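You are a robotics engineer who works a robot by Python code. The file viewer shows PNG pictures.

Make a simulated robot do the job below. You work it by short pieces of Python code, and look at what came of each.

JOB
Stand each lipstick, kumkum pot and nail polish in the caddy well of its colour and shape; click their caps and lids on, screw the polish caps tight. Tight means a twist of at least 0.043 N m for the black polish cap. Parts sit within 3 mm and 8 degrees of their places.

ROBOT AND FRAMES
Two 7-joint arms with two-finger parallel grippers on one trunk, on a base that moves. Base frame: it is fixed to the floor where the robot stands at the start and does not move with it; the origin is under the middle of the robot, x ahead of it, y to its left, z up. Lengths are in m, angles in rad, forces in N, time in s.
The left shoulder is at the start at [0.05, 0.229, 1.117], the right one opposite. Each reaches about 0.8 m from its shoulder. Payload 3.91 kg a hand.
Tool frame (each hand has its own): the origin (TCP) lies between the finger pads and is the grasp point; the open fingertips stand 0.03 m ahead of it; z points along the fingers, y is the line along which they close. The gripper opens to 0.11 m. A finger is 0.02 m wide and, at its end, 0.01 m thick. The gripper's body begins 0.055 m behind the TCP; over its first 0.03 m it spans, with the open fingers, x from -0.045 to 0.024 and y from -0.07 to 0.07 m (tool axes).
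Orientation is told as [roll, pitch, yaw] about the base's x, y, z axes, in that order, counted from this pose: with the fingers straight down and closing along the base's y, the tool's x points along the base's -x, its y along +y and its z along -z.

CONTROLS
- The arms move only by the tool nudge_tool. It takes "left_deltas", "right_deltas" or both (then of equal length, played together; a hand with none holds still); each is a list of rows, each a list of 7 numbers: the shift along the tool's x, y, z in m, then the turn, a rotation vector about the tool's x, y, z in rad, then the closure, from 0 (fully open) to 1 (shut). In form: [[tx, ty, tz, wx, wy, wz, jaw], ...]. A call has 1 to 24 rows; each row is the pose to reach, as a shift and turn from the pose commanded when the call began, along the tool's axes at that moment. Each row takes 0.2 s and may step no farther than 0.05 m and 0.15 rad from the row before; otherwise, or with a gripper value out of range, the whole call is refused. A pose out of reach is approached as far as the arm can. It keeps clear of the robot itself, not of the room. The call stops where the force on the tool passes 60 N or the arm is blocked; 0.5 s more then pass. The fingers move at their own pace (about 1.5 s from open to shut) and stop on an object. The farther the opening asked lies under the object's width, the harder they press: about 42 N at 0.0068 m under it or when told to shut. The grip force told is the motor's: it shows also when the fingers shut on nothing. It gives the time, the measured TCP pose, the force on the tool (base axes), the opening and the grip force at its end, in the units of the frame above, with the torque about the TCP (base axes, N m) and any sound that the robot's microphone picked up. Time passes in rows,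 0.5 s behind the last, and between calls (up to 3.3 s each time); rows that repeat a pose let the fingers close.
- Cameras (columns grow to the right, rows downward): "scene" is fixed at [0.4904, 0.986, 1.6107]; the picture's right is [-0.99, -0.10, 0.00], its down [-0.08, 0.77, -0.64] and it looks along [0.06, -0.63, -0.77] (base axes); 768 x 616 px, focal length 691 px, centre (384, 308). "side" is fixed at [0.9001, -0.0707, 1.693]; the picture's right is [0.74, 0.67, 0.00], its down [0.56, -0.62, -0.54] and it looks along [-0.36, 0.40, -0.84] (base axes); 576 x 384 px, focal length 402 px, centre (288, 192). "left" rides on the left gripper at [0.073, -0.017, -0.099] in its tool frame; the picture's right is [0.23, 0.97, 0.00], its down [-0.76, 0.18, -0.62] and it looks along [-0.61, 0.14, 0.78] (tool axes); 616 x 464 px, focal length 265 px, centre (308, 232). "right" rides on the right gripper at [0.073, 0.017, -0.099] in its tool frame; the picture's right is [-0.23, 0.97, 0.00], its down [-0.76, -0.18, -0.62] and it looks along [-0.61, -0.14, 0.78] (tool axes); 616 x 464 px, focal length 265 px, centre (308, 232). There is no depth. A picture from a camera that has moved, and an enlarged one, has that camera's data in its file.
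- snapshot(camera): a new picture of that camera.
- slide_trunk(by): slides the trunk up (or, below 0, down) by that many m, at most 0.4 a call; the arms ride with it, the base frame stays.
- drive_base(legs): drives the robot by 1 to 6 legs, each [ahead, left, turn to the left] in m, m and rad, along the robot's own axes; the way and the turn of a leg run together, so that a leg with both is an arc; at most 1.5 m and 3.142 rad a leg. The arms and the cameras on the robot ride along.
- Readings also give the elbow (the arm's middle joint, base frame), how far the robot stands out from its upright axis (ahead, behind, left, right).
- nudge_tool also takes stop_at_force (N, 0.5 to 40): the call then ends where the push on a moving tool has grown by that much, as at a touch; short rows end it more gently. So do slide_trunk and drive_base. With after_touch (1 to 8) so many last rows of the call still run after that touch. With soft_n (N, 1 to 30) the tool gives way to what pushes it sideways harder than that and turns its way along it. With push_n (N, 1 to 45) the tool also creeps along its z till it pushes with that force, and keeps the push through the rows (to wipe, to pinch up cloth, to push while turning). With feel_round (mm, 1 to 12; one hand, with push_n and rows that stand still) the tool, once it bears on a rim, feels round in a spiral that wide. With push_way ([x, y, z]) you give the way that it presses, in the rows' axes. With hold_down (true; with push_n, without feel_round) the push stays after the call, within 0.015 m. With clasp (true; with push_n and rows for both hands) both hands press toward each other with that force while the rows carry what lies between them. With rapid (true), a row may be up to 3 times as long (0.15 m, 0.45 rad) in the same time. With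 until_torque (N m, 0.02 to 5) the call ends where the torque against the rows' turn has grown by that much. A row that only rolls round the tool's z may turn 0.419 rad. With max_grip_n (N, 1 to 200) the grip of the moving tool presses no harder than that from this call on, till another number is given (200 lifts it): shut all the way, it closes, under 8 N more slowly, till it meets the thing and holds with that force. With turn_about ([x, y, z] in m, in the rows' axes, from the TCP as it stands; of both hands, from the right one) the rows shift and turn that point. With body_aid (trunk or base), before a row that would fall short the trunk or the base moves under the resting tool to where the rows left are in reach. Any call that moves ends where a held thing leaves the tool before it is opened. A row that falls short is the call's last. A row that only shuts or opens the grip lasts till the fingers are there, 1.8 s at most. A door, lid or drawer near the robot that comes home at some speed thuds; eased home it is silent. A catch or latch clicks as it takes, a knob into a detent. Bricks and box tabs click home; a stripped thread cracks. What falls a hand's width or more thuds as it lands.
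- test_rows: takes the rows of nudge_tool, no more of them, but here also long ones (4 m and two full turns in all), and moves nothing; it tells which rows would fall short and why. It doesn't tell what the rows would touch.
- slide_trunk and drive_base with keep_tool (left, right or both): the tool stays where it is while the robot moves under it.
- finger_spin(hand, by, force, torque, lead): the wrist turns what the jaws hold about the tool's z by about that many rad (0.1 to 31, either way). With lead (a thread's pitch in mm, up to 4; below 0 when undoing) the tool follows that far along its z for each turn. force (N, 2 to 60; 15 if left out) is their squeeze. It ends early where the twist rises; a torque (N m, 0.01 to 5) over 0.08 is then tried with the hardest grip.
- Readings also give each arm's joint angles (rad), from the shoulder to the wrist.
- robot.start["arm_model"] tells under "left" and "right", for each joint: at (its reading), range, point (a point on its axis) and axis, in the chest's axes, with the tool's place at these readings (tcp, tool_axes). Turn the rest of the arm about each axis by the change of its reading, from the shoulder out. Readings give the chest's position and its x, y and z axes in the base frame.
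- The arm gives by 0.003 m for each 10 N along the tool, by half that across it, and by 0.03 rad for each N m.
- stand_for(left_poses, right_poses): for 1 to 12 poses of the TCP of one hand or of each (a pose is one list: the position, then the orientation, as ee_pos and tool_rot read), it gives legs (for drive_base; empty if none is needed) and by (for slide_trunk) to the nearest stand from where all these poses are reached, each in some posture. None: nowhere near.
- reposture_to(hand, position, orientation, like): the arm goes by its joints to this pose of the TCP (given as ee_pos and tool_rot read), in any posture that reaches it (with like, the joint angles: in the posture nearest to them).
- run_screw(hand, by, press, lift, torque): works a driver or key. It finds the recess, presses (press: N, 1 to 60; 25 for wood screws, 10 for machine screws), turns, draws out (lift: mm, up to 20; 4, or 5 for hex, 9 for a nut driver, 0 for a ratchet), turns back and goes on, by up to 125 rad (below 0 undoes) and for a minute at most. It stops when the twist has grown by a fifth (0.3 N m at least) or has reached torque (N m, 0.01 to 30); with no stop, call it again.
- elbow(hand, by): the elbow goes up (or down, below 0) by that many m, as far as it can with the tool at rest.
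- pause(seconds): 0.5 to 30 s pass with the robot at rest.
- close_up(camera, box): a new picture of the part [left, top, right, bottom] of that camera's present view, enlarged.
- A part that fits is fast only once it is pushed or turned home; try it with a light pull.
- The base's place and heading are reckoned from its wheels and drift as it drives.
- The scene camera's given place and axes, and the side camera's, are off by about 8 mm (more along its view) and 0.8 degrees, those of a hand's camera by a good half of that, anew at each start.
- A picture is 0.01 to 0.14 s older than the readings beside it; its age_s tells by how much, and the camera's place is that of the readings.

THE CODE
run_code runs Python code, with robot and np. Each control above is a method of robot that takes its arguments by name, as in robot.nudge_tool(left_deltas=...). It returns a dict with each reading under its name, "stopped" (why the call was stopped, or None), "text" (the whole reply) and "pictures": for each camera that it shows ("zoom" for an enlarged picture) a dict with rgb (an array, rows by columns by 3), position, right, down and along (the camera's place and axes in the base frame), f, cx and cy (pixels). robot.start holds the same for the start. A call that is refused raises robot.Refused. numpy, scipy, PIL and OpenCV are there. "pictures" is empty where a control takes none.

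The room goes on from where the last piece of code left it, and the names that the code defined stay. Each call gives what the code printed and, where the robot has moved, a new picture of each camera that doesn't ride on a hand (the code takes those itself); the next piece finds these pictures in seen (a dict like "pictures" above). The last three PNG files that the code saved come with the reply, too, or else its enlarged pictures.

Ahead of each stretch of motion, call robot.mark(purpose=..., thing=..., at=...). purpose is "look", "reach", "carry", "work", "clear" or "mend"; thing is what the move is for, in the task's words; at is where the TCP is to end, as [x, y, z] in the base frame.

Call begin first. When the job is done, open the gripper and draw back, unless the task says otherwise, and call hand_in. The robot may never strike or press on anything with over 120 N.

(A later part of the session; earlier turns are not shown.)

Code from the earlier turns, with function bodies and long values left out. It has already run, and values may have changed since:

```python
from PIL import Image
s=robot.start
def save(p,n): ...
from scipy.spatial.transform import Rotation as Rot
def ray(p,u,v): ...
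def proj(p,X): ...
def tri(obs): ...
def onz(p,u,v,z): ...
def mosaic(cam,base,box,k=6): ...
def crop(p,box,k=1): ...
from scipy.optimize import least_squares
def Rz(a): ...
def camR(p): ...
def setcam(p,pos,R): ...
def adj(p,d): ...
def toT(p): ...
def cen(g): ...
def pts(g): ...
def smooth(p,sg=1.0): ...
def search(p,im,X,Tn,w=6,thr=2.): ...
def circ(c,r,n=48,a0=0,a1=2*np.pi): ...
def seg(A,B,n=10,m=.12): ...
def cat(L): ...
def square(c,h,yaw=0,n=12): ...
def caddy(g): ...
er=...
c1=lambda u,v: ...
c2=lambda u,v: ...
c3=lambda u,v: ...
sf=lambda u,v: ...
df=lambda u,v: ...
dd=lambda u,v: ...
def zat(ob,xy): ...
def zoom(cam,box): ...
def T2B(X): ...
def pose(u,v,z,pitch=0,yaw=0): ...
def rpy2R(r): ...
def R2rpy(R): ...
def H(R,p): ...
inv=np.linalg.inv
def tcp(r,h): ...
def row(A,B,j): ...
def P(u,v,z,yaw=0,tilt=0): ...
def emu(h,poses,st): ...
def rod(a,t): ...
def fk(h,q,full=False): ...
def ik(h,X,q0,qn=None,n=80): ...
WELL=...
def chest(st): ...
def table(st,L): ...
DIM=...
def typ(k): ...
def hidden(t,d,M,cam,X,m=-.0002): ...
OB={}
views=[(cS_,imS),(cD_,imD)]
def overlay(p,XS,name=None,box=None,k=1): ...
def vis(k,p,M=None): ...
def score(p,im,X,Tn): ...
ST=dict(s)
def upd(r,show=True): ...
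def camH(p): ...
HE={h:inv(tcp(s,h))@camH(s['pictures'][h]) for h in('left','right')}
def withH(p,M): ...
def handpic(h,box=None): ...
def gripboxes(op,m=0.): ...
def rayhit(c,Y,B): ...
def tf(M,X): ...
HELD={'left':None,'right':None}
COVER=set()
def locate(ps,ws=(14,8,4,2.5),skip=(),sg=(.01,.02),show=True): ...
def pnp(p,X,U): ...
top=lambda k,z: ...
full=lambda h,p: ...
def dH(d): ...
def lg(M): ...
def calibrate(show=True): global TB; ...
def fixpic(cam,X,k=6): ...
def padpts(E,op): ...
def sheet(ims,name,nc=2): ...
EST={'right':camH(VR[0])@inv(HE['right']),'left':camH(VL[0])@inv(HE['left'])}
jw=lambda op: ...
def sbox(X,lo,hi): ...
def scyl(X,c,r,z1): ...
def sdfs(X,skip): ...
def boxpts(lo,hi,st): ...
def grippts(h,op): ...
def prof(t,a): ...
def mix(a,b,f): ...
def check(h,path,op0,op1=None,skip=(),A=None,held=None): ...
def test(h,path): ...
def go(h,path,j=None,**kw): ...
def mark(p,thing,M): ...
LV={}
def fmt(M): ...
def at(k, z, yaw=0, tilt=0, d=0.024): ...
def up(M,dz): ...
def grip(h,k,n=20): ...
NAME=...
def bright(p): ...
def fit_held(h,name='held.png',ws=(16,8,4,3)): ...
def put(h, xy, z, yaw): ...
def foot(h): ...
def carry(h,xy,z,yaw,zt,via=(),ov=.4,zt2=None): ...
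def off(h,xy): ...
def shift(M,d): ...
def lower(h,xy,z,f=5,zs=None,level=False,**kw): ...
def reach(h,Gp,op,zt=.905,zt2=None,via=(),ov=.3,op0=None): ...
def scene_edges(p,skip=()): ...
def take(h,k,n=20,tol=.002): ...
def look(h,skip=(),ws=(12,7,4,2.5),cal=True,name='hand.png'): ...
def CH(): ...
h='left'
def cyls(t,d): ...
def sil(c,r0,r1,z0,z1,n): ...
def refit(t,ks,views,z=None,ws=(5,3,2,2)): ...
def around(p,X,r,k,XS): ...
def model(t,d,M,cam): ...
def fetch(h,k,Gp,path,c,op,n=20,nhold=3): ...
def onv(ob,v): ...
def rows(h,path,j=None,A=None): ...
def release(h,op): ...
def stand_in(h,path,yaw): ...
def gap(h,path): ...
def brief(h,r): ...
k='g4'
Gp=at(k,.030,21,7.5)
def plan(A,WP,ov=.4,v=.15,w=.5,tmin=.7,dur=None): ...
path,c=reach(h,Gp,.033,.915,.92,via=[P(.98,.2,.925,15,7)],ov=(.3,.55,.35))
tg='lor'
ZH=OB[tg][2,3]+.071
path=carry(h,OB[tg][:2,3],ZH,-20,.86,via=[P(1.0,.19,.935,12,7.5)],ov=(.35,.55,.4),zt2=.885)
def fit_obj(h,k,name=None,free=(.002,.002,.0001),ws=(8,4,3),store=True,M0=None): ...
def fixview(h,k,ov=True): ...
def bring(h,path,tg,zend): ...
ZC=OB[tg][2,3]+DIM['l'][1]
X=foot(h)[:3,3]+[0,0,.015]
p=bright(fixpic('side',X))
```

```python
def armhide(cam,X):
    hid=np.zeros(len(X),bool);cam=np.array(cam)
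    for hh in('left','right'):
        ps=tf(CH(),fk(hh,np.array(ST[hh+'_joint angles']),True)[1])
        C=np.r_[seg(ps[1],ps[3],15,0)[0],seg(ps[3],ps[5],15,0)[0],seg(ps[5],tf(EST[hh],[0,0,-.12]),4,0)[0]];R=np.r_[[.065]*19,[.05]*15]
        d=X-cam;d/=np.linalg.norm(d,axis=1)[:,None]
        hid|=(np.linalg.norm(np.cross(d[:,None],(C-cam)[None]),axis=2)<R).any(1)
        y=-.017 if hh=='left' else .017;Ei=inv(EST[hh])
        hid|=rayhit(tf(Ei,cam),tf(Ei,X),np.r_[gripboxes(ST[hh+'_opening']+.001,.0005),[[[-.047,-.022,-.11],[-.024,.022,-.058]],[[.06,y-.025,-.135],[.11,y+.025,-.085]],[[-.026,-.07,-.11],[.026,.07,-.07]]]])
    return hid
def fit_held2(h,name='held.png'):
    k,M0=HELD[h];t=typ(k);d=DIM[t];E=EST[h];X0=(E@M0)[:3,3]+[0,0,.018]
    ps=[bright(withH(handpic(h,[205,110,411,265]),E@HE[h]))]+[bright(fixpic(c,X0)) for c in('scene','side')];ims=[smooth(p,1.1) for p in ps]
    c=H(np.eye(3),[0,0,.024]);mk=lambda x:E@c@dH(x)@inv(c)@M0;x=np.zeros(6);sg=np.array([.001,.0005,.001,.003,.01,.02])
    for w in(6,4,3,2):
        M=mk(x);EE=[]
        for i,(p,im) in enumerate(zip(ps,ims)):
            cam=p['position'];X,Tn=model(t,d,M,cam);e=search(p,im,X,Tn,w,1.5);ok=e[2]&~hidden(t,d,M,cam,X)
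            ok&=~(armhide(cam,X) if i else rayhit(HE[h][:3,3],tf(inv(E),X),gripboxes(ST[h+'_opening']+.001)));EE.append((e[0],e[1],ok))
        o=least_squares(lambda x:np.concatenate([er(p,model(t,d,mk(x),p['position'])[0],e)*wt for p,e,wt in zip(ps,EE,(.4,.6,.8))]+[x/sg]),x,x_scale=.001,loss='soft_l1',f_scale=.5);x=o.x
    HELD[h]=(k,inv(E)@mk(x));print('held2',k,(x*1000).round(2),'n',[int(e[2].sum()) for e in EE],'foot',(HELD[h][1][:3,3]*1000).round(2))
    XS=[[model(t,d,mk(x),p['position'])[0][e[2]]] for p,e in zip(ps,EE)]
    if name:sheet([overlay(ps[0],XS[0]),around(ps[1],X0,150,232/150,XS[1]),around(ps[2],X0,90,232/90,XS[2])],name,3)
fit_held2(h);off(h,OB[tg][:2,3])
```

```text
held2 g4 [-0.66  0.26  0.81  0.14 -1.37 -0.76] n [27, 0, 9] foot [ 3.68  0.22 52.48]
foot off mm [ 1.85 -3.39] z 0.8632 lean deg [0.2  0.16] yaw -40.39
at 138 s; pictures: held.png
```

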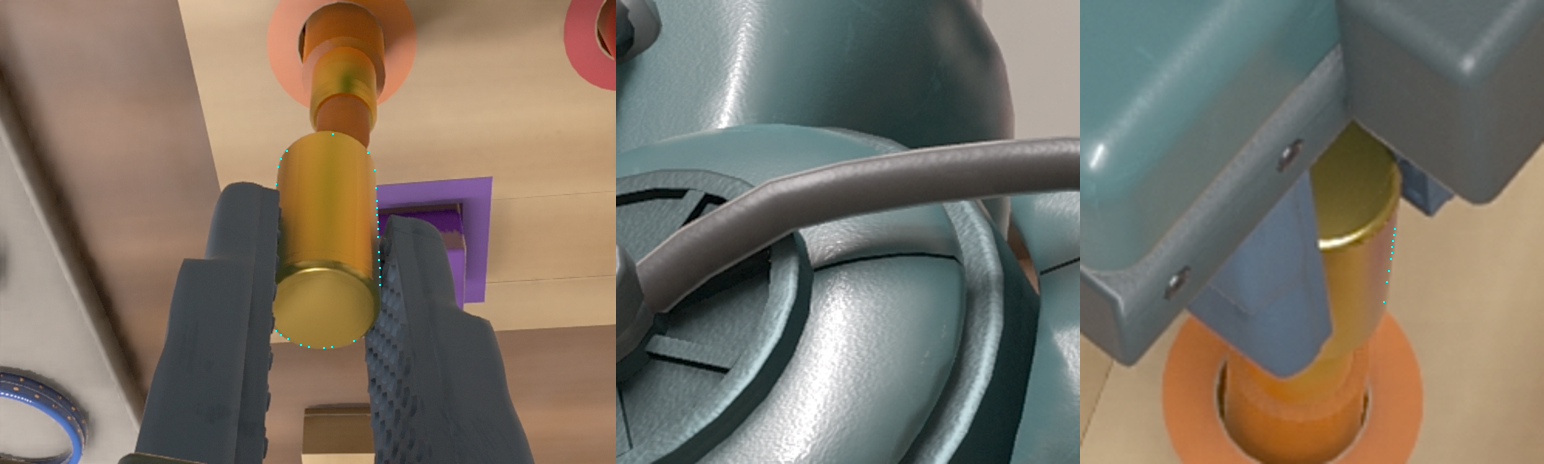

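```python
mark('work',NAME[k],put(h,OB[tg][:2,3],ZC,-20))
dz=.8435-foot(h)[2,3]
lower(h,OB[tg][:2,3],.8435,f=3,zs=[-.0005,-.003,-.008,-.013,dz+.002,dz])
look(h,name=None,skip=[tg]);sheet([fit_obj(h,tg)]+fixview(h,tg),'over.png',3);off(h,OB[tg][:2,3])
```

```text
t 139.3 stop  F [0.4, -0.3, 0.3] Tq [-0.03, -0.02, 0.02] op 0.0194 gf 32.7 q [1.199, 0.038, -1.642, 1.847, 1.052, -1.585, 1.492] cz 1.1976 {'stops so far': 1}
locate n 942 med 0.15 d [-1.1 -0.  -0.5 -1.7 -1.6  0.8] sd [0.12 0.11 0.1  0.56 0.71 0.27]
seen [740.2 -93.2 895.1] mm rpy [  0.1   -7.92 -19.78] | -expected [-1.3  0.7 -0.8  7.  -2.1  0.1] | -reading [-0.7 -0.9  0.1 -1.7 -1.6  0.8]
fit lor [-0.32  0.27  0.  ] n 43
foot off mm [-0.89  0.77] z 0.8427 lean deg [ 0.08 -0.24] yaw -40.38
at 139 s; pictures: scene, side, over.png
```

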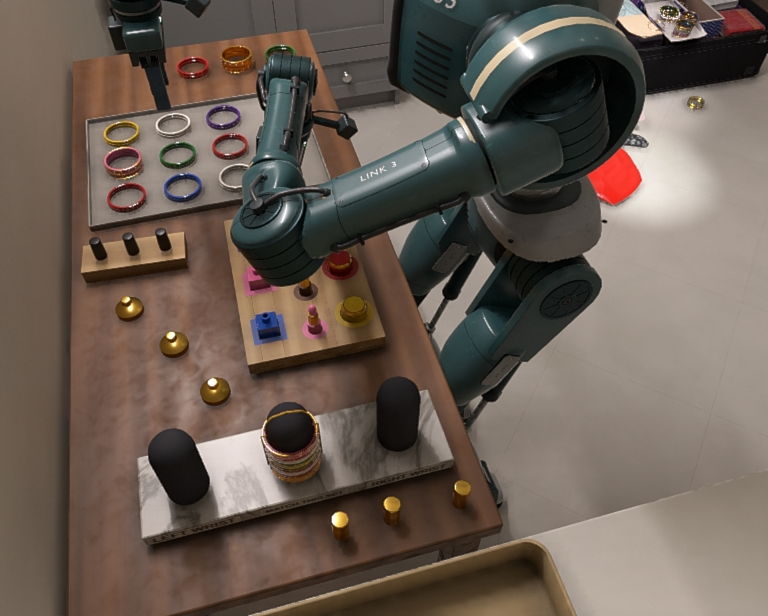

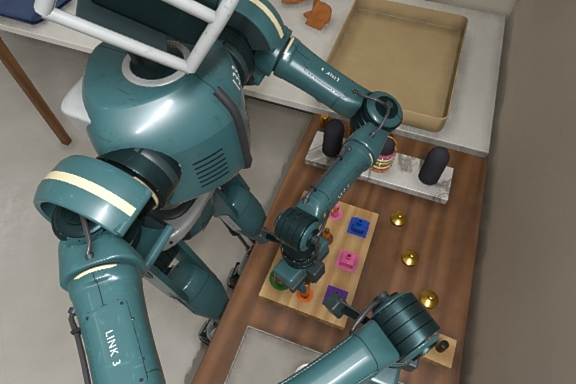

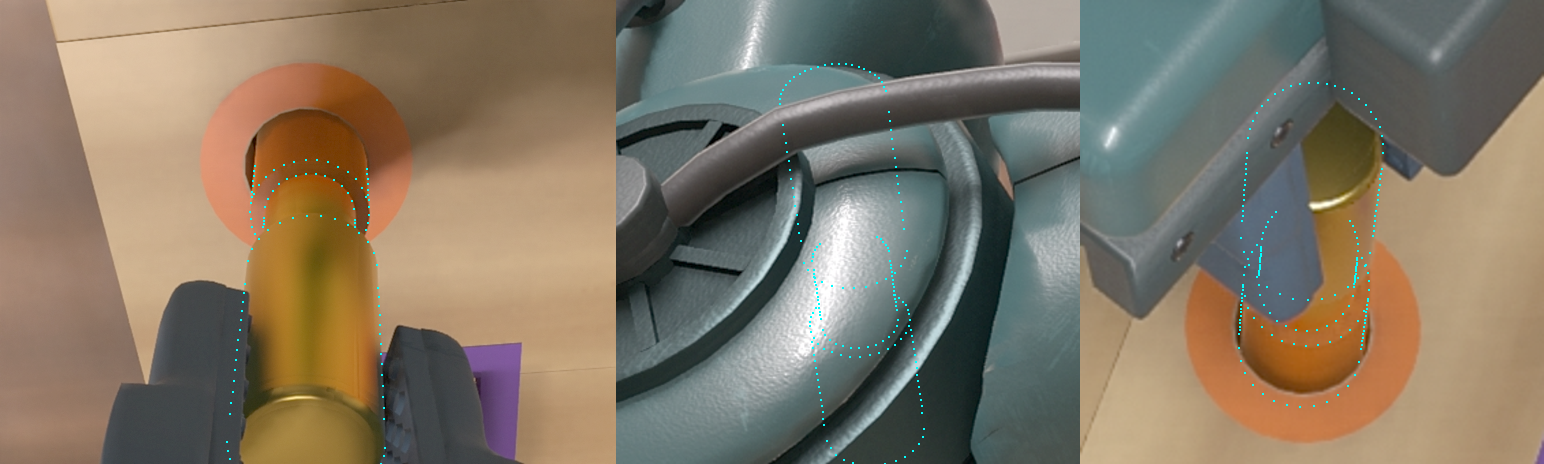

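```python
dz=ZC-.002-foot(h)[2,3]
xy=OB[tg][:2,3]*.8+.2*np.array(WELL[tg][:2])
r=lower(h,xy,ZC,f=5,zs=[-.0005,-.003,-.007,-.011,-.015,-.018,dz])
look(h,name=None,skip=[tg]);sheet([fit_obj(h,tg,store=False)]+fixview(h,tg),'over.png',3);off(h,OB[tg][:2,3]);print(ZC)
```

```text
t 141.4 stop stopped in row 7 (left hand): the force on the tool changed by as much as was asked; the commanded pose now li F [1.0, -0.4, 1.2] Tq [0.02, -0.01, -0.01] op 0.0194 gf 33.1 q [1.169, 0.037, -1.669, 1.817, 1.018, -1.555, 1.478] cz 1.1975 {'heard': 'snap', 'stops so far': 1}
locate n 830 med 0.16 d [-0.5  0.1  1.5 -2.2 -1.5 -0.2] sd [0.11 0.1  0.1  0.56 0.68 0.28]
seen [741.4 -94.4 877.4] mm rpy [  0.07  -7.98 -19.83] | -expected [-0.4 -0.2  1.6 -2.2 -1.5 -0.2] | -reading [-0.4 -0.2  1.6 -2.2 -1.5 -0.2]
fit lor [ 0.4  -0.63  0.  ] n 15
foot off mm [ 0.39 -0.5 ] z 0.8249 lean deg [ 0.03 -0.19] yaw -40.44
0.8234014272183456
at 141 s; pictures: scene, side, over.png
```

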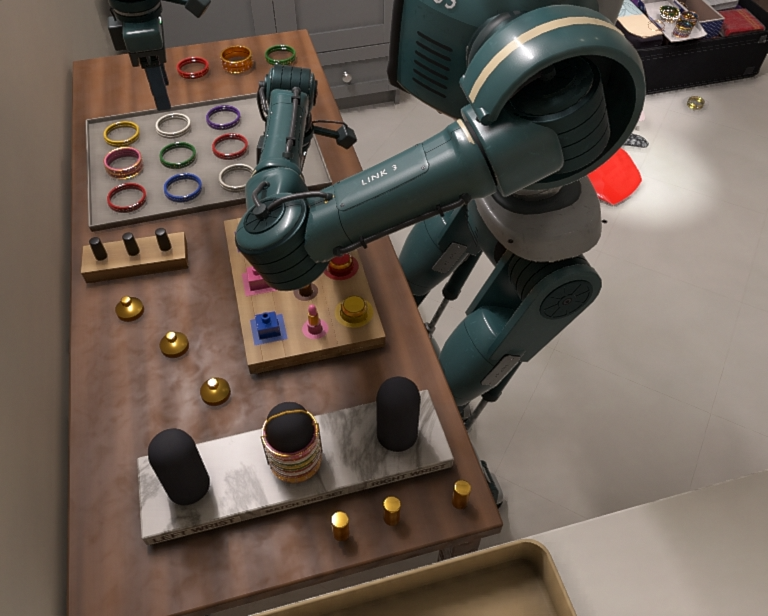

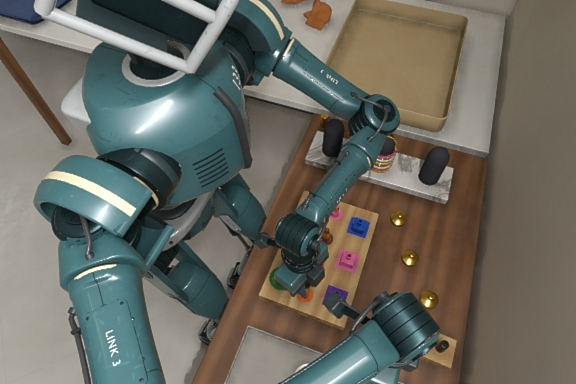

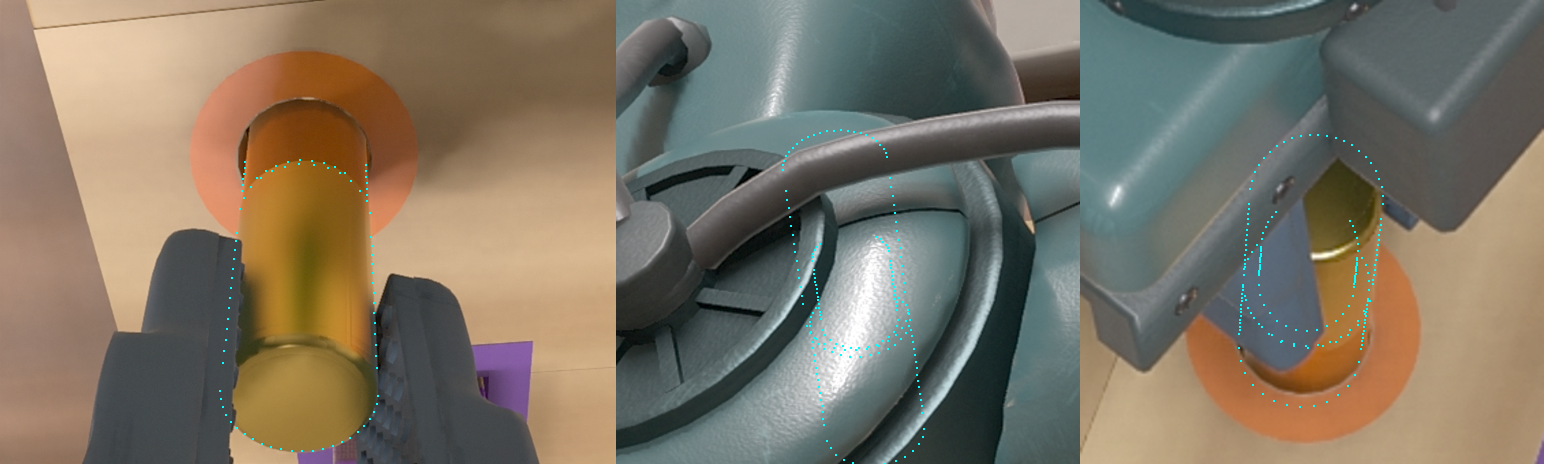

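```python
def seam(h):
    X=foot(h)[:3,3];u,v=proj(withH(s['pictures'][h],EST[h]@HE[h]),X)
    return Image.fromarray(bright(handpic(h,[u-52,v-45,u+52,v+33]))['rgb'].astype(np.uint8))
def pull(h,dz=.005):
    a=seam(h);E0=EST[h].copy()
    go(h,[up(E0,dz/2),up(E0,dz)]);look(h,name=None,cal=False,skip=[tg]);print('rose',(EST[h][2,3]-E0[2,3])*1000)
    X=foot(h)[:3,3];p=bright(fixpic('scene',X))
    sheet([a,seam(h),around(p,X,130,232/130,[])],'pull.png',3);return E0
E0=pull(h)
```

```text
t 142.3 stop  F [-0.2, 0.4, 0.1] Tq [0.01, -0.04, 0.02] op 0.0194 gf 32.9 q [1.175, 0.037, -1.662, 1.822, 1.026, -1.564, 1.48] cz 1.1976 {'stops so far': 1}
locate n 886 med 0.15 d [-0.2 -0.3 -1.6 -0.6 -0.6 -0.3] sd [0.11 0.1  0.1  0.55 0.68 0.27]
seen [741.4 -94.1 881.1] mm rpy [  0.08  -7.9  -19.79] | -expected [-0.1  0.3 -1.3  0.7  1.3  0.7] | -reading [-0.2 -1.  -1.7 -0.6 -0.6 -0.3]
rose 3.684830723898913
at 142 s; pictures: scene, side, pull.png
```

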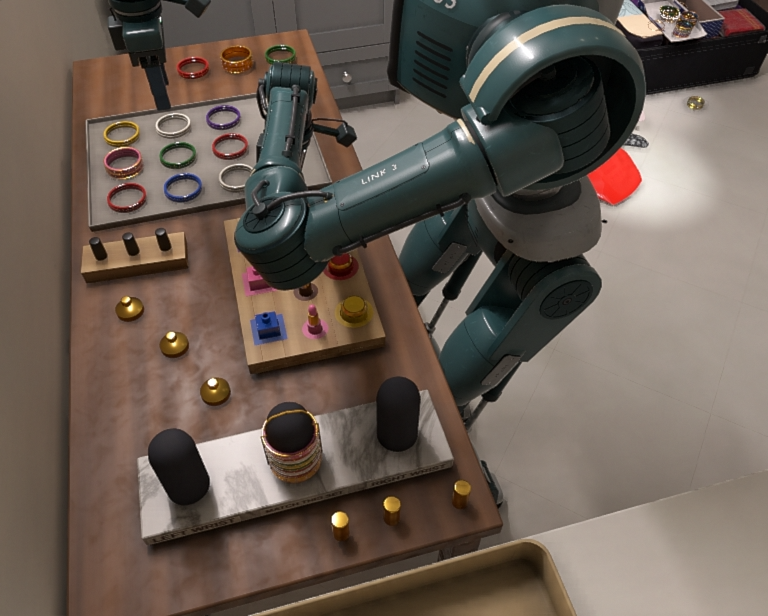

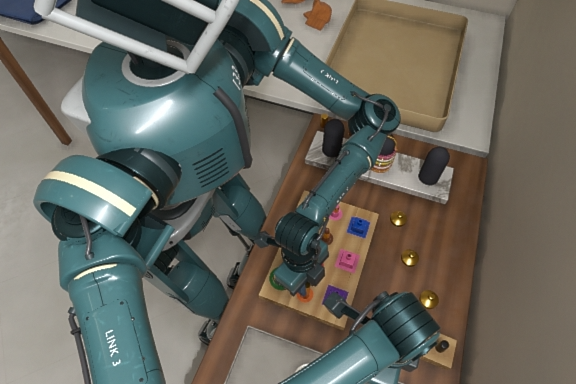

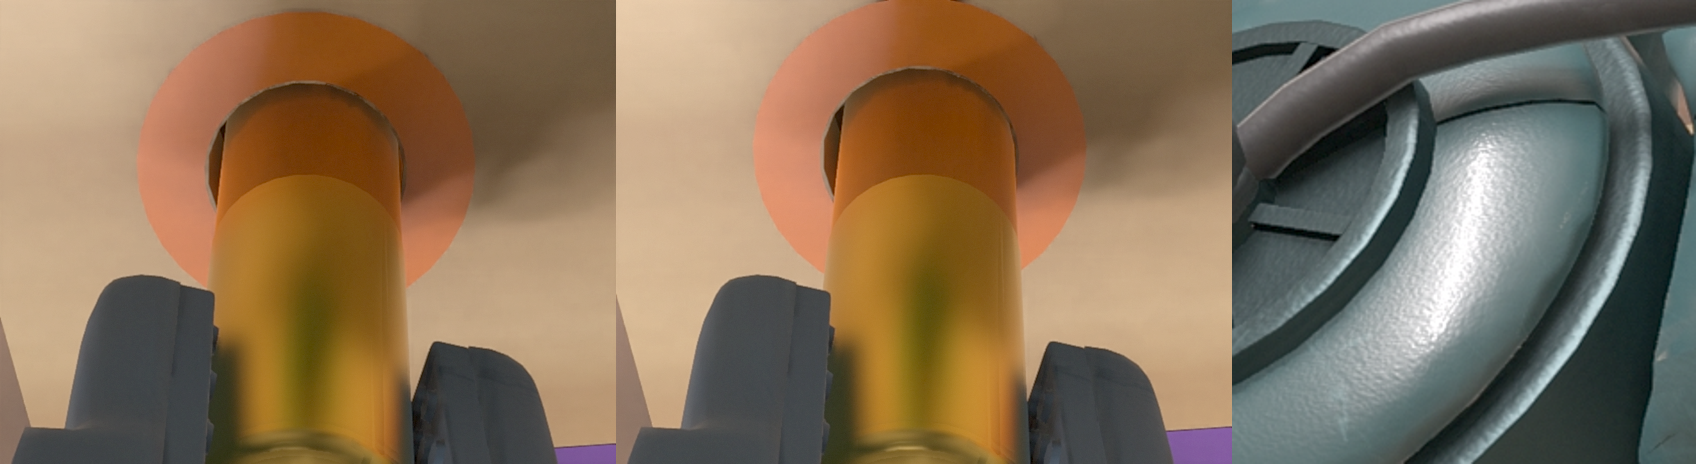

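```python
def setback(h,E0,extra=.0015):
    A=EST[h];dz=E0[2,3]-extra-A[2,3];go(h,[up(A,dz*.5),up(A,dz*.85),up(A,dz)]);look(h,name=None,cal=False,skip=[tg]);off(h,WELL[tg])
    OB[tg][:2,3]=foot(h)[:2,3];COVER.add(tg);COVER.add(HELD[h][0])
setback(h,E0);release(h,.033)
k='g3';Gp=at(k,.029,-70);path,c=reach(h,Gp,.033,.93,.985,ov=(.4,.3))
fetch(h,k,Gp,path,c,.033,n=35);fit_held2(h)
tg='lred';ZH=OB[tg][2,3]+.071
path=carry(h,OB[tg][:2,3],ZH,-60,.95,ov=(.3,.4),zt2=.89);test(h,path+[put(h,OB[tg][:2,3],.82,-60)]);gap(h,path)
```

```text
t 143.0 stop  F [0.4, -0.3, 0.8] Tq [-0.02, 0.02, 0.02] op 0.0194 gf 33.1 q [1.169, 0.037, -1.667, 1.815, 1.018, -1.557, 1.478] cz 1.1976 {'stops so far': 1}
locate n 869 med 0.16 d [ 0.2 -0.3  1.2 -2.6  0.   0.9] sd [0.1  0.1  0.09 0.55 0.65 0.27]
seen [741.5 -94.3 877.4] mm rpy [  0.08  -7.96 -19.82] | -expected [ 0.1 -0.1  1.5 -0.5 -1.  -0.5] | -reading [ 0.3 -0.7  0.9 -2.6  0.   0.9]
foot off mm [0.12 0.74] z 0.8249 lean deg [ 0.04 -0.21] yaw -40.43
t 143.6 stop  F [0.2, -0.1, 0.0] Tq [0.0, -0.02, 0.0] op 0.033 gf 0.0 q [1.168, 0.037, -1.67, 1.815, 1.016, -1.553, 1.477] cz 1.1976 {'left_mean force': [0.01, 0.1, 0.01], 'stops so far': 1}
locate n 881 med 0.15 d [ 0.4 -0.3 -0.7 -2.   0.1  0.9] sd [0.09 0.09 0.09 0.49 0.61 0.26]
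seen [741.5 -94.3 876.2] mm rpy [  0.11  -7.95 -19.82] | -expected [ 0.  -0.  -1.2  0.6  0.1 -0. ] | -reading [ 0.8 -0.7 -0.2 -2.   0.1  0.9]
rows 23 clear: g4 6@0 g3 6@21 lor 10@0 post2 18@14 g2 19@22 table 23@22 | held: 
every row is in reach
t 148.7 stop  F [-0.6, -1.4, -0.3] Tq [-0.02, 0.01, 0.02] op 0.033 gf 0.0 q [1.051, 1.48, -1.613, 1.894, 1.326, -1.066, -0.717] cz 1.199 {'stops so far': 1}
locate n 218 med 0.11 d [ 0.6  1.9 -0.2 -3.1  3.5 -0.3] sd [0.25 0.48 0.23 3.45 1.6  1.04]
seen [773.6 425.3 833.4] mm rpy [ -0.52   0.08 -69.82] | -expected [ 0.7  0.7  0.4 -1.9  9.   3.1] | -reading [-0.2  2.5 -0.8 -3.1  3.5 -0.3]
axis at pad [-0.48 -0.67 24.  ] foot [-0.5 -0.4 53.4] mm rpy [ -0.11  -0.51 -69.82]
t 149.6 stop  F [0.5, -0.1, 0.0] Tq [-0.03, 0.03, -0.01] op 0.0193 gf 32.9 q [1.051, 1.48, -1.613, 1.894, 1.325, -1.065, -0.716] cz 1.199 {'left_mean force': [-0.4, 0.12, 0.17], 'stops so far': 1}
held g3 [ 0.51  0.04 -0.    0.14  3.95 -0.08] n 28 foot [ 0.1   0.03 53.37]
held2 g3 [ -0.14   0.14  -0.03   0.87 -13.95   0.3 ] n [22, 21, 16] foot [-0.45  0.15 53.34]
rows 21 clear: post2 25@0 table 26@0 lred 27@20 g2 27@0 marble 27@0 | held: table 3@0 lred 5@20 post2 18@8
every row is in reach
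gap to other hand 120, forearm 175 mm
at 150 s; pictures: scene, side, hand.png, held.png
```

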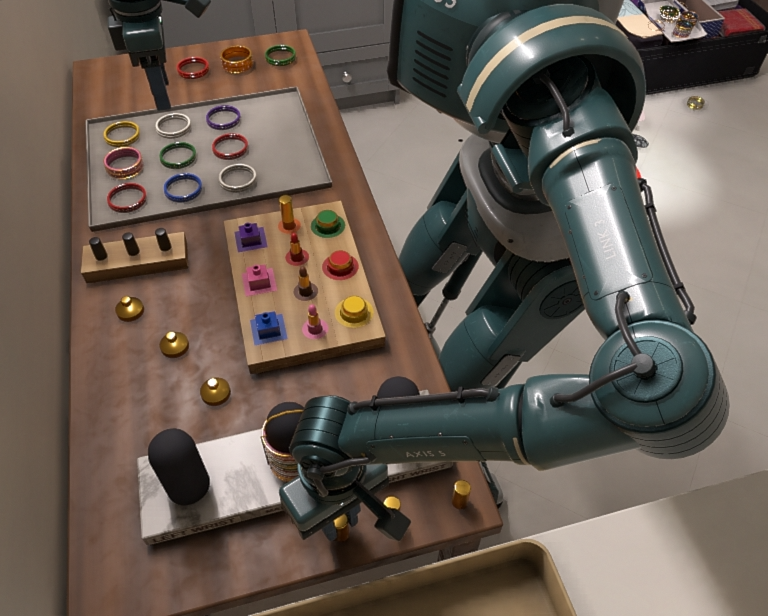

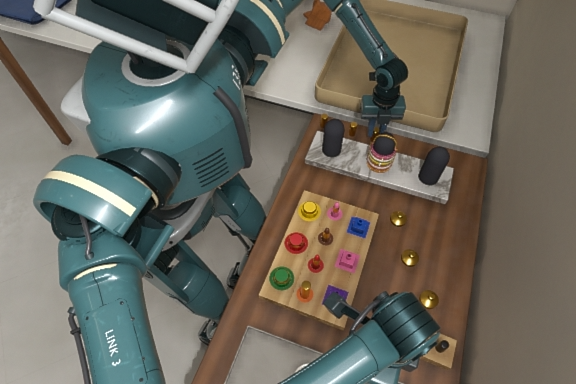

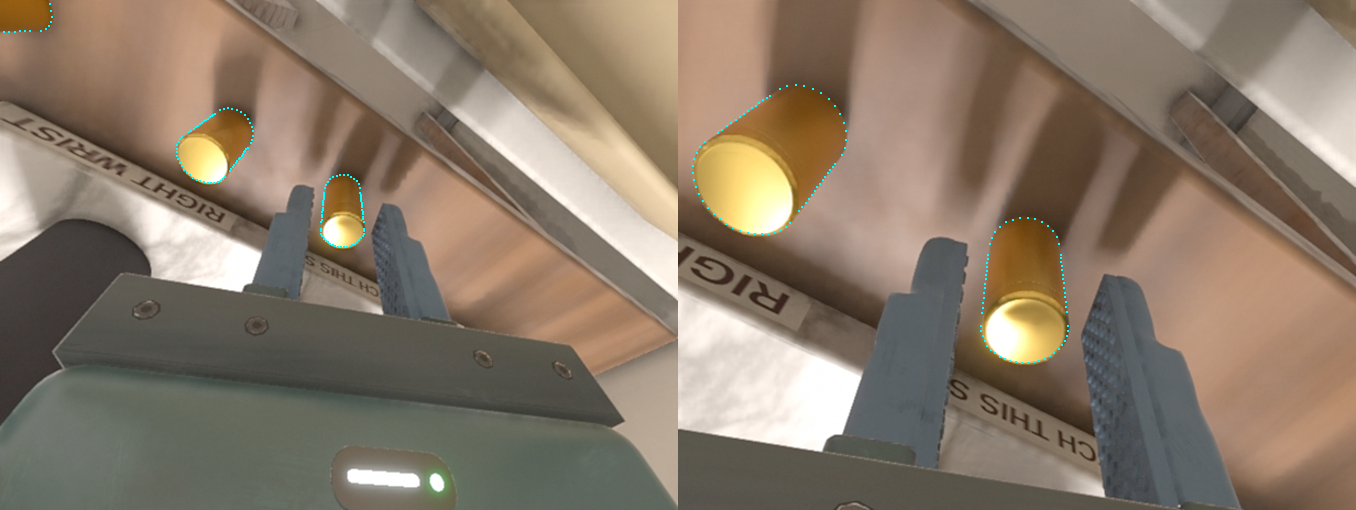

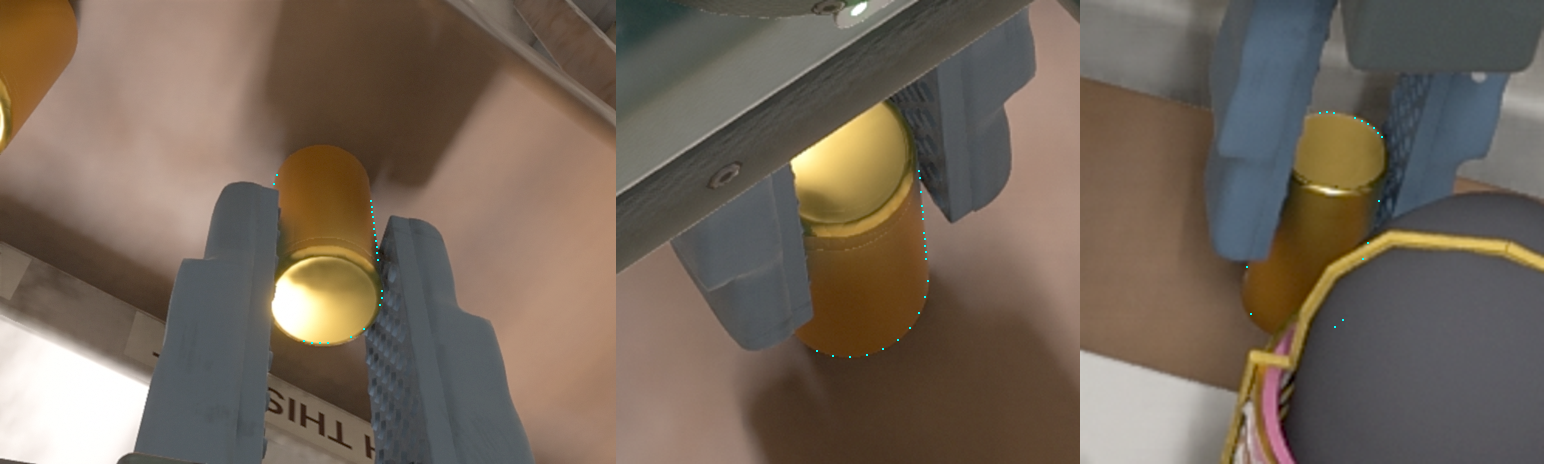

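```python
import inspect
_m2=model
def model(t,d,M,cam):
    if t!='g':return _m2(t,d,M,cam)
    c=M[:3,:3].T@(np.array(cam)-M[:3,3]);L,az,da=sil(c,d[0],d[0],0,d[1],14)
    L+=[circ([0,0,d[1]],d[2],20,az+da+.3,az+2*np.pi-da-.3),circ([0,0,0],d[3],14,az-da+.2,az+da-.2)]
    X,Tn=cat(L);return tf(M,X),Tn@M[:3,:3].T
DIM['g']=np.array([.0102,.0397,.0100,.0101]);refit('g',['g1','g2','g3'],views+[(p,smooth(p)) for p in LV[h]],.7801,ws=(3,2,2))
TILT=.003
def fit_held2(h,name='held.png',sz=.001,st=.002):
    k,M0=HELD[h];t=typ(k);d=DIM[t];E=EST[h];X0=(E@M0)[:3,3]+[0,0,.018]
    ps=[bright(withH(handpic(h,[205,110,411,265]),E@HE[h]))]+[bright(fixpic(c,X0)) for c in('scene','side')];ims=[smooth(p,1.1) for p in ps]
    c=H(np.eye(3),[0,0,.024]);mk=lambda x:E@c@dH(x)@inv(c)@M0;x=np.zeros(6);sg=np.array([.001,.0005,sz,.001,st,.02])
    for w in(6,4,3):
        M=mk(x);EE=[]
        for i,(p,im) in enumerate(zip(ps,ims)):
            cam=p['position'];X,Tn=model(t,d,M,cam);e=search(p,im,X,Tn,w,1.5);ok=e[2]&~hidden(t,d,M,cam,X)
            ok&=~(armhide(cam,X) if i else rayhit(HE[h][:3,3],tf(inv(E),X),gripboxes(ST[h+'_opening']+.001)));EE.append((e[0],e[1],ok))
        o=least_squares(lambda x:np.concatenate([er(p,model(t,d,mk(x),p['position'])[0],e)*wt for p,e,wt in zip(ps,EE,(.4,.6,.8))]+[x/sg]),x,x_scale=.001,loss='soft_l1',f_scale=1.);x=o.x
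    HELD[h]=(k,inv(E)@mk(x));print('held2',k,(x*1000).round(2),'n',[int(e[2].sum()) for e in EE],'foot',(HELD[h][1][:3,3]*1000).round(2))
    XS=[[model(t,d,mk(x),p['position'])[0][e[2]]] for p,e in zip(ps,EE)]
    if name:sheet([overlay(ps[0],XS[0]),around(ps[1],X0,150,232/150,XS[1]),around(ps[2],X0,90,232/90,XS[2])],name,3)
M=inv(EST[h])@OB[k];M[1,3]=0;HELD[h]=(k,M);fit_held2(h,None)
def bring(h,path,tg,zend):
    k=HELD[h][0];B=path[-1].copy();B[2,3]+=zend-(B@HELD[h][1])[2,3]
    assert test(h,path+[B])
    mark('carry',NAME[k],B);r=go(h,path);assert not r['stopped']
    look(h,name=None,skip=[tg]);fit_held2(h,None,sz=.0005)
    sheet([fit_obj(h,tg)]+fixview(h,tg),'over.png',3);off(h,OB[tg][:2,3])
path=carry(h,OB[tg][:2,3],ZH,-65,.953,ov=(.3,.4),zt2=.892)
ZC=.8242
bring(h,path,tg,ZC)
```

```text
g [10.1878 40.8037  9.4143 10.4142] 0.1883442279794227
   g1 [619.1554 422.3836 780.1   ]
   g2 [707.9478 421.3034 780.1   ]
   g3 [772.8979 424.4171 780.1   ]
held2 g3 [ 0.2  -0.    0.04 -0.04 -0.52  0.45] n [17, 19, 26] foot [-0.5  -0.   53.31]
rows 21 clear: post2 25@0 table 26@0 lred 27@20 g2 27@0 marble 27@0 | held: table 3@0 lred 5@20 post2 20@8
every row is in reach
t 154.3 stop  F [0.4, 1.0, 0.3] Tq [-0.02, -0.01, -0.01] op 0.0192 gf 32.6 q [1.279, 0.26, -1.614, 1.997, 1.267, -1.576, 0.625] cz 1.1987 {'stops so far': 1}
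locate n 1133 med 0.14 d [-1.1 -0.1  0.3  1.2  1.2  1.7] sd [0.15 0.14 0.08 0.65 0.7  0.2 ]
seen [743.  -20.4 917.4] mm rpy [ -0.25  -0.19 -65.18] | -expected [-2.5 -0.   0.2 -2.7 -6.5 -3.1] | -reading [0.3 0.3 0.1 1.2 1.2 1.7]
held2 g3 [ 0.18  0.31  0.6   0.09 -0.11  0.01] n [34, 0, 16] foot [-0.32  0.3  53.92]
fit lred [0.15 0.09 0.  ] n 70
foot off mm [-2.12  0.03] z 0.8634 lean deg [-0.37  0.16] yaw 4.62
at 154 s; pictures: scene, side, over.png
```

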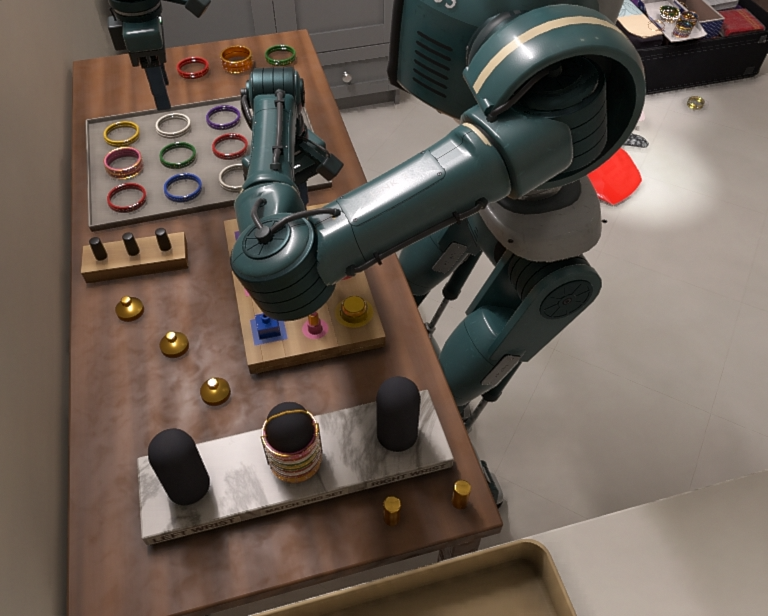

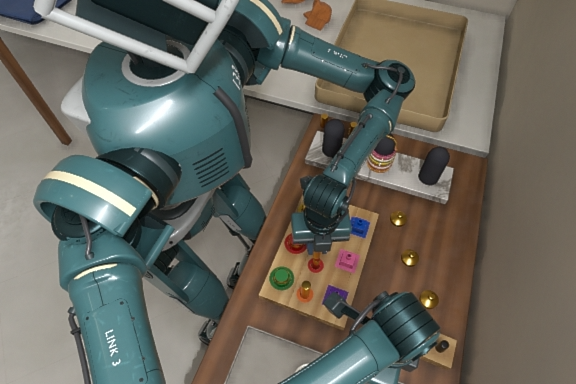

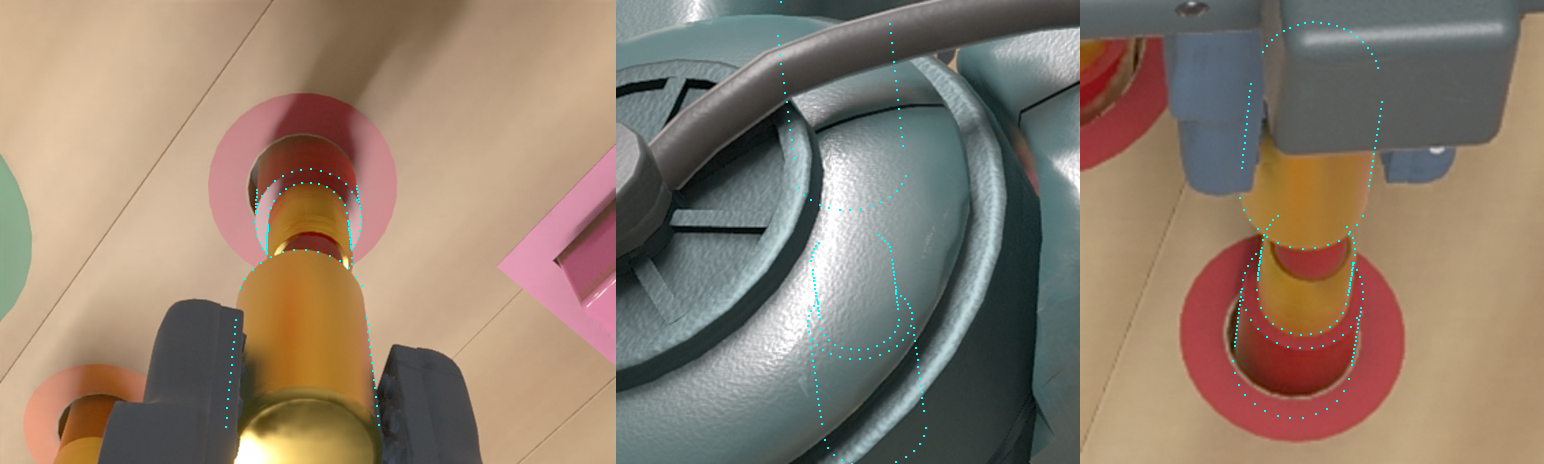

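```python
def click(h,tg,zc,f=6,over=.003,gain=.85):
    F=foot(h);xy=OB[tg][:2,3]*.8+.2*np.array(WELL[tg][:2]);xy=F[:2,3]+gain*(xy-F[:2,3])
    mark('work',NAME[HELD[h][0]],shift(EST[h],np.r_[xy,zc]-F[:3,3]))
    dz=zc-F[2,3];n=max(1,int(np.ceil((-dz-.005)/.0048)))
    r=lower(h,xy,zc,f=f,zs=np.r_[-.0005,-.0025,np.linspace(-.0025,dz+.0025,n+1)[1:],dz,dz-over])
    look(h,name=None,skip=[tg],cal=False);off(h,OB[tg][:2,3]);return r
r=click(h,tg,ZC)
if 'snap' in str(r.get('heard')):E0=pull(h)
else:sheet([fit_obj(h,tg,store=False)]+fixview(h,tg),'over.png',3)
```

```text
t 157.4 stop stopped in row 12 (left hand): the force on the tool changed by as much as was asked; the commanded pose now l F [0.4, 0.1, 0.9] Tq [0.04, -0.02, 0.02] op 0.0192 gf 33.0 q [1.216, 0.258, -1.676, 1.943, 1.182, -1.515, 0.597] cz 1.1986 {'heard': 'snap', 'stops so far': 1}
locate n 1022 med 0.14 d [0.6 0.4 0.7 0.6 1.4 1.3] sd [0.11 0.09 0.07 0.53 0.6  0.19]
seen [744.7 -20.9 877.6] mm rpy [ -0.27  -0.22 -65.2 ] | -expected [0.5 0.6 0.6 0.6 1.4 1.3] | -reading [0.5 0.6 0.6 0.6 1.4 1.3]
foot off mm [-0.45 -0.5 ] z 0.8237 lean deg [-0.36  0.2 ] yaw 4.59
t 158.1 stop  F [0.8, 0.7, -0.8] Tq [0.02, 0.03, 0.02] op 0.0192 gf 32.9 q [1.222, 0.262, -1.667, 1.951, 1.19, -1.522, 0.599] cz 1.1986 {'stops so far': 1}
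locate n 1035 med 0.14 d [ 0.4 -0.3 -0.5 -0.2  0.9 -0.3] sd [0.1  0.1  0.06 0.52 0.57 0.17]
seen [745.  -20.6 882.2] mm rpy [ -0.27  -0.27 -65.18] | -expected [ 0.3  0.2 -0.4 -0.8 -0.5  0.4] | -reading [ 0.3 -1.  -0.6 -0.2  0.9 -0.3]
rose 4.6161676440680255
at 158 s; pictures: scene, side, pull.png
```

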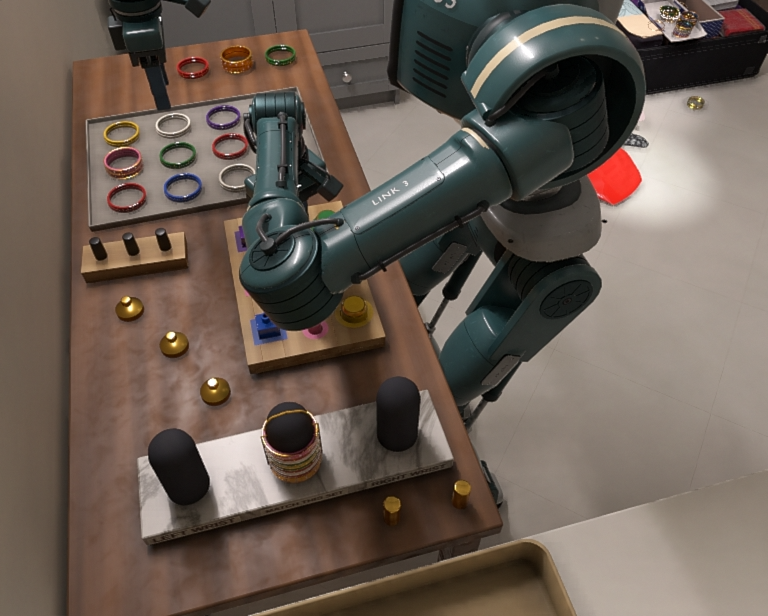

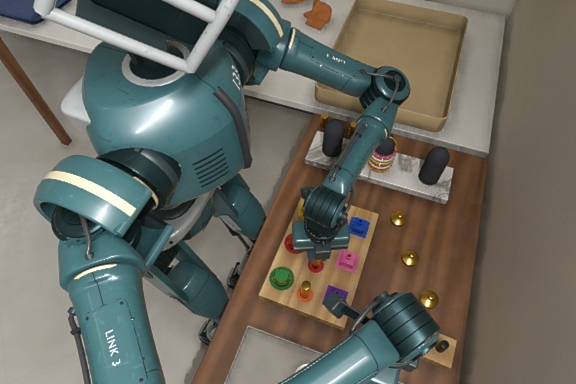

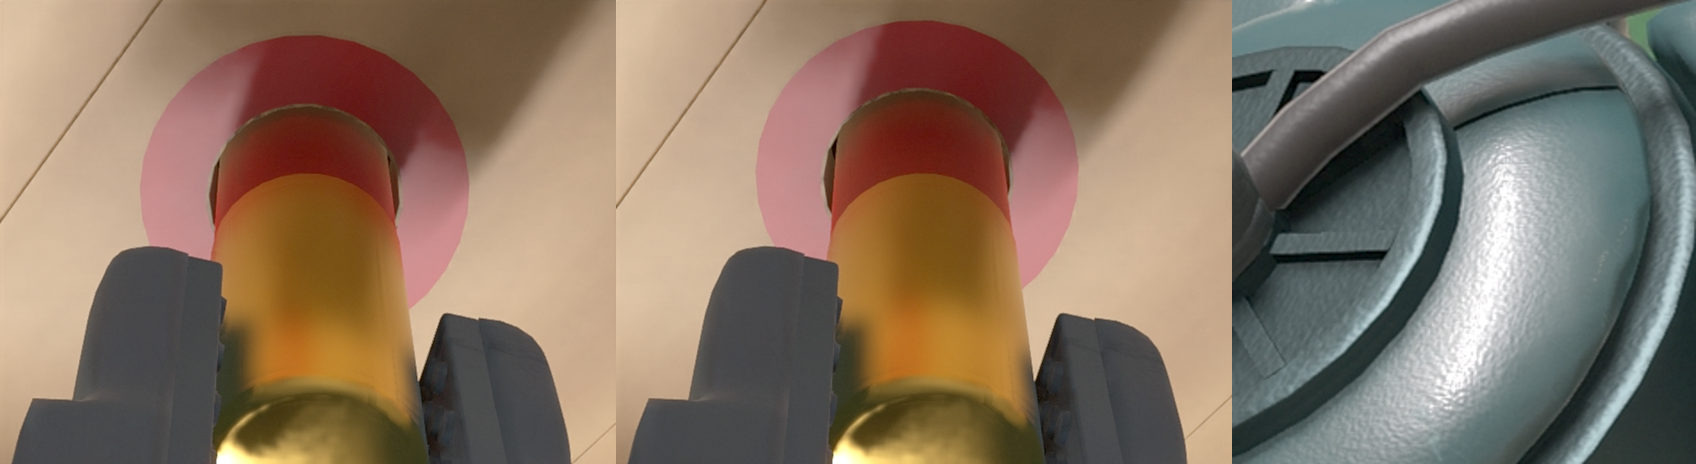

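```python
def take(h,k,n=20,tol=.002):
    look(h);M=inv(EST[h])@OB[k];z=.024;c=M[:3,3]+M[:3,2]*(z-M[2,3])/M[2,2];print('axis at pad',(c*1000).round(2),'foot',fmt(M))
    assert np.abs(c[:2]).max()<tol
    grip(h,k,n);fit_held2(h,sz=.0005)
setback(h,E0,.001);release(h,.033)
k='g2';Gp=at(k,.029,-73);path,c=reach(h,Gp,.033,.93,.985,via=[P(.76,.22,.978,-70)],ov=(.4,.42,.35))
fetch(h,k,Gp,path,c,.033,n=35)
tg='lbrown';ZH=OB[tg][2,3]+.071
path=carry(h,OB[tg][:2,3],ZH,-70,.945,via=[P(.76,.24,.985,-70)],ov=(.3,.45,.4),zt2=.89);test(h,path+[put(h,OB[tg][:2,3],.82,-70)])
```

```text
t 158.8 stop  F [-0.3, -0.6, 1.0] Tq [-0.03, 0.06, -0.02] op 0.0192 gf 32.8 q [1.215, 0.258, -1.674, 1.941, 1.182, -1.517, 0.593] cz 1.1987 {'stops so far': 1}
locate n 1020 med 0.13 d [ 0.3 -0.5  0.1  0.7 -0.9 -0.4] sd [0.1  0.09 0.06 0.51 0.57 0.18]
seen [745.  -20.9 877.6] mm rpy [ -0.32  -0.16 -65.24] | -expected [-0.1 -0.3  1.   1.4  1.7 -1.2] | -reading [ 0.9 -0.6 -0.8  0.7 -0.9 -0.4]
foot off mm [0.31 0.36] z 0.8237 lean deg [-0.29  0.16] yaw 4.55
t 159.5 stop  F [-0.2, -0.8, -0.2] Tq [0.0, 0.02, 0.01] op 0.0333 gf 0.0 q [1.213, 0.26, -1.676, 1.939, 1.18, -1.513, 0.592] cz 1.1986 {'left_mean force': [-0.44, -0.08, 0.4], 'stops so far': 1}
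locate n 1011 med 0.13 d [ 0.6  0.6 -0.7  0.1 -0.3  0.2] sd [0.1  0.09 0.06 0.5  0.55 0.19]
seen [745.8 -20.6 876.5] mm rpy [ -0.37  -0.17 -65.21] | -expected [ 0.8  0.3 -1.1 -0.6  0.6  0.7] | -reading [ 0.6  0.8 -0.2  0.1 -0.3  0.2]
rows 21 clear: g3 6@0 g2 6@20 lred 10@0 marble 22@20 table 23@20 | held: 
every row is in reach
t 164.2 stop  F [0.6, 0.1, -0.3] Tq [-0.01, -0.01, 0.02] op 0.0333 gf 0.0 q [1.103, 1.653, -1.777, 2.094, 1.227, -0.981, -0.707] cz 1.1967 {'stops so far': 1}
locate n 185 med 0.11 d [-1.   1.9  0.  -1.7  0.2  0. ] sd [0.29 0.48 0.24 3.46 1.62 1.2 ]
seen [706.2 421.9 834. ] mm rpy [ -0.14  -0.03 -72.9 ] | -expected [-1.8  0.6  0.9 -1.3  2.1  1.8] | -reading [-0.3  2.9 -0.7 -1.7  0.2  0. ]
axis at pad [-1.04  1.59 24.  ] foot [-1.   1.7 53.9] mm rpy [ -0.07  -0.12 -72.9 ]
t 165.1 stop  F [0.2, -0.9, 0.6] Tq [0.02, 0.01, 0.02] op 0.0194 gf 32.9 q [1.103, 1.653, -1.777, 2.094, 1.225, -0.981, -0.707] cz 1.1967 {'left_mean force': [-0.15, -0.32, 0.25], 'stops so far': 1}
held2 g2 [ 0.11 -0.01  0.03  0.01 -0.62  0.16] n [34, 16, 27] foot [-0.94 -0.01 53.93]
rows 19 clear: marble 25@0 table 27@0 lbrown 27@18 | held: table 3@0 lbrown 5@18 marble 30@0
every row is in reach
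at 165 s; pictures: scene, side, hand.png, held.png
```

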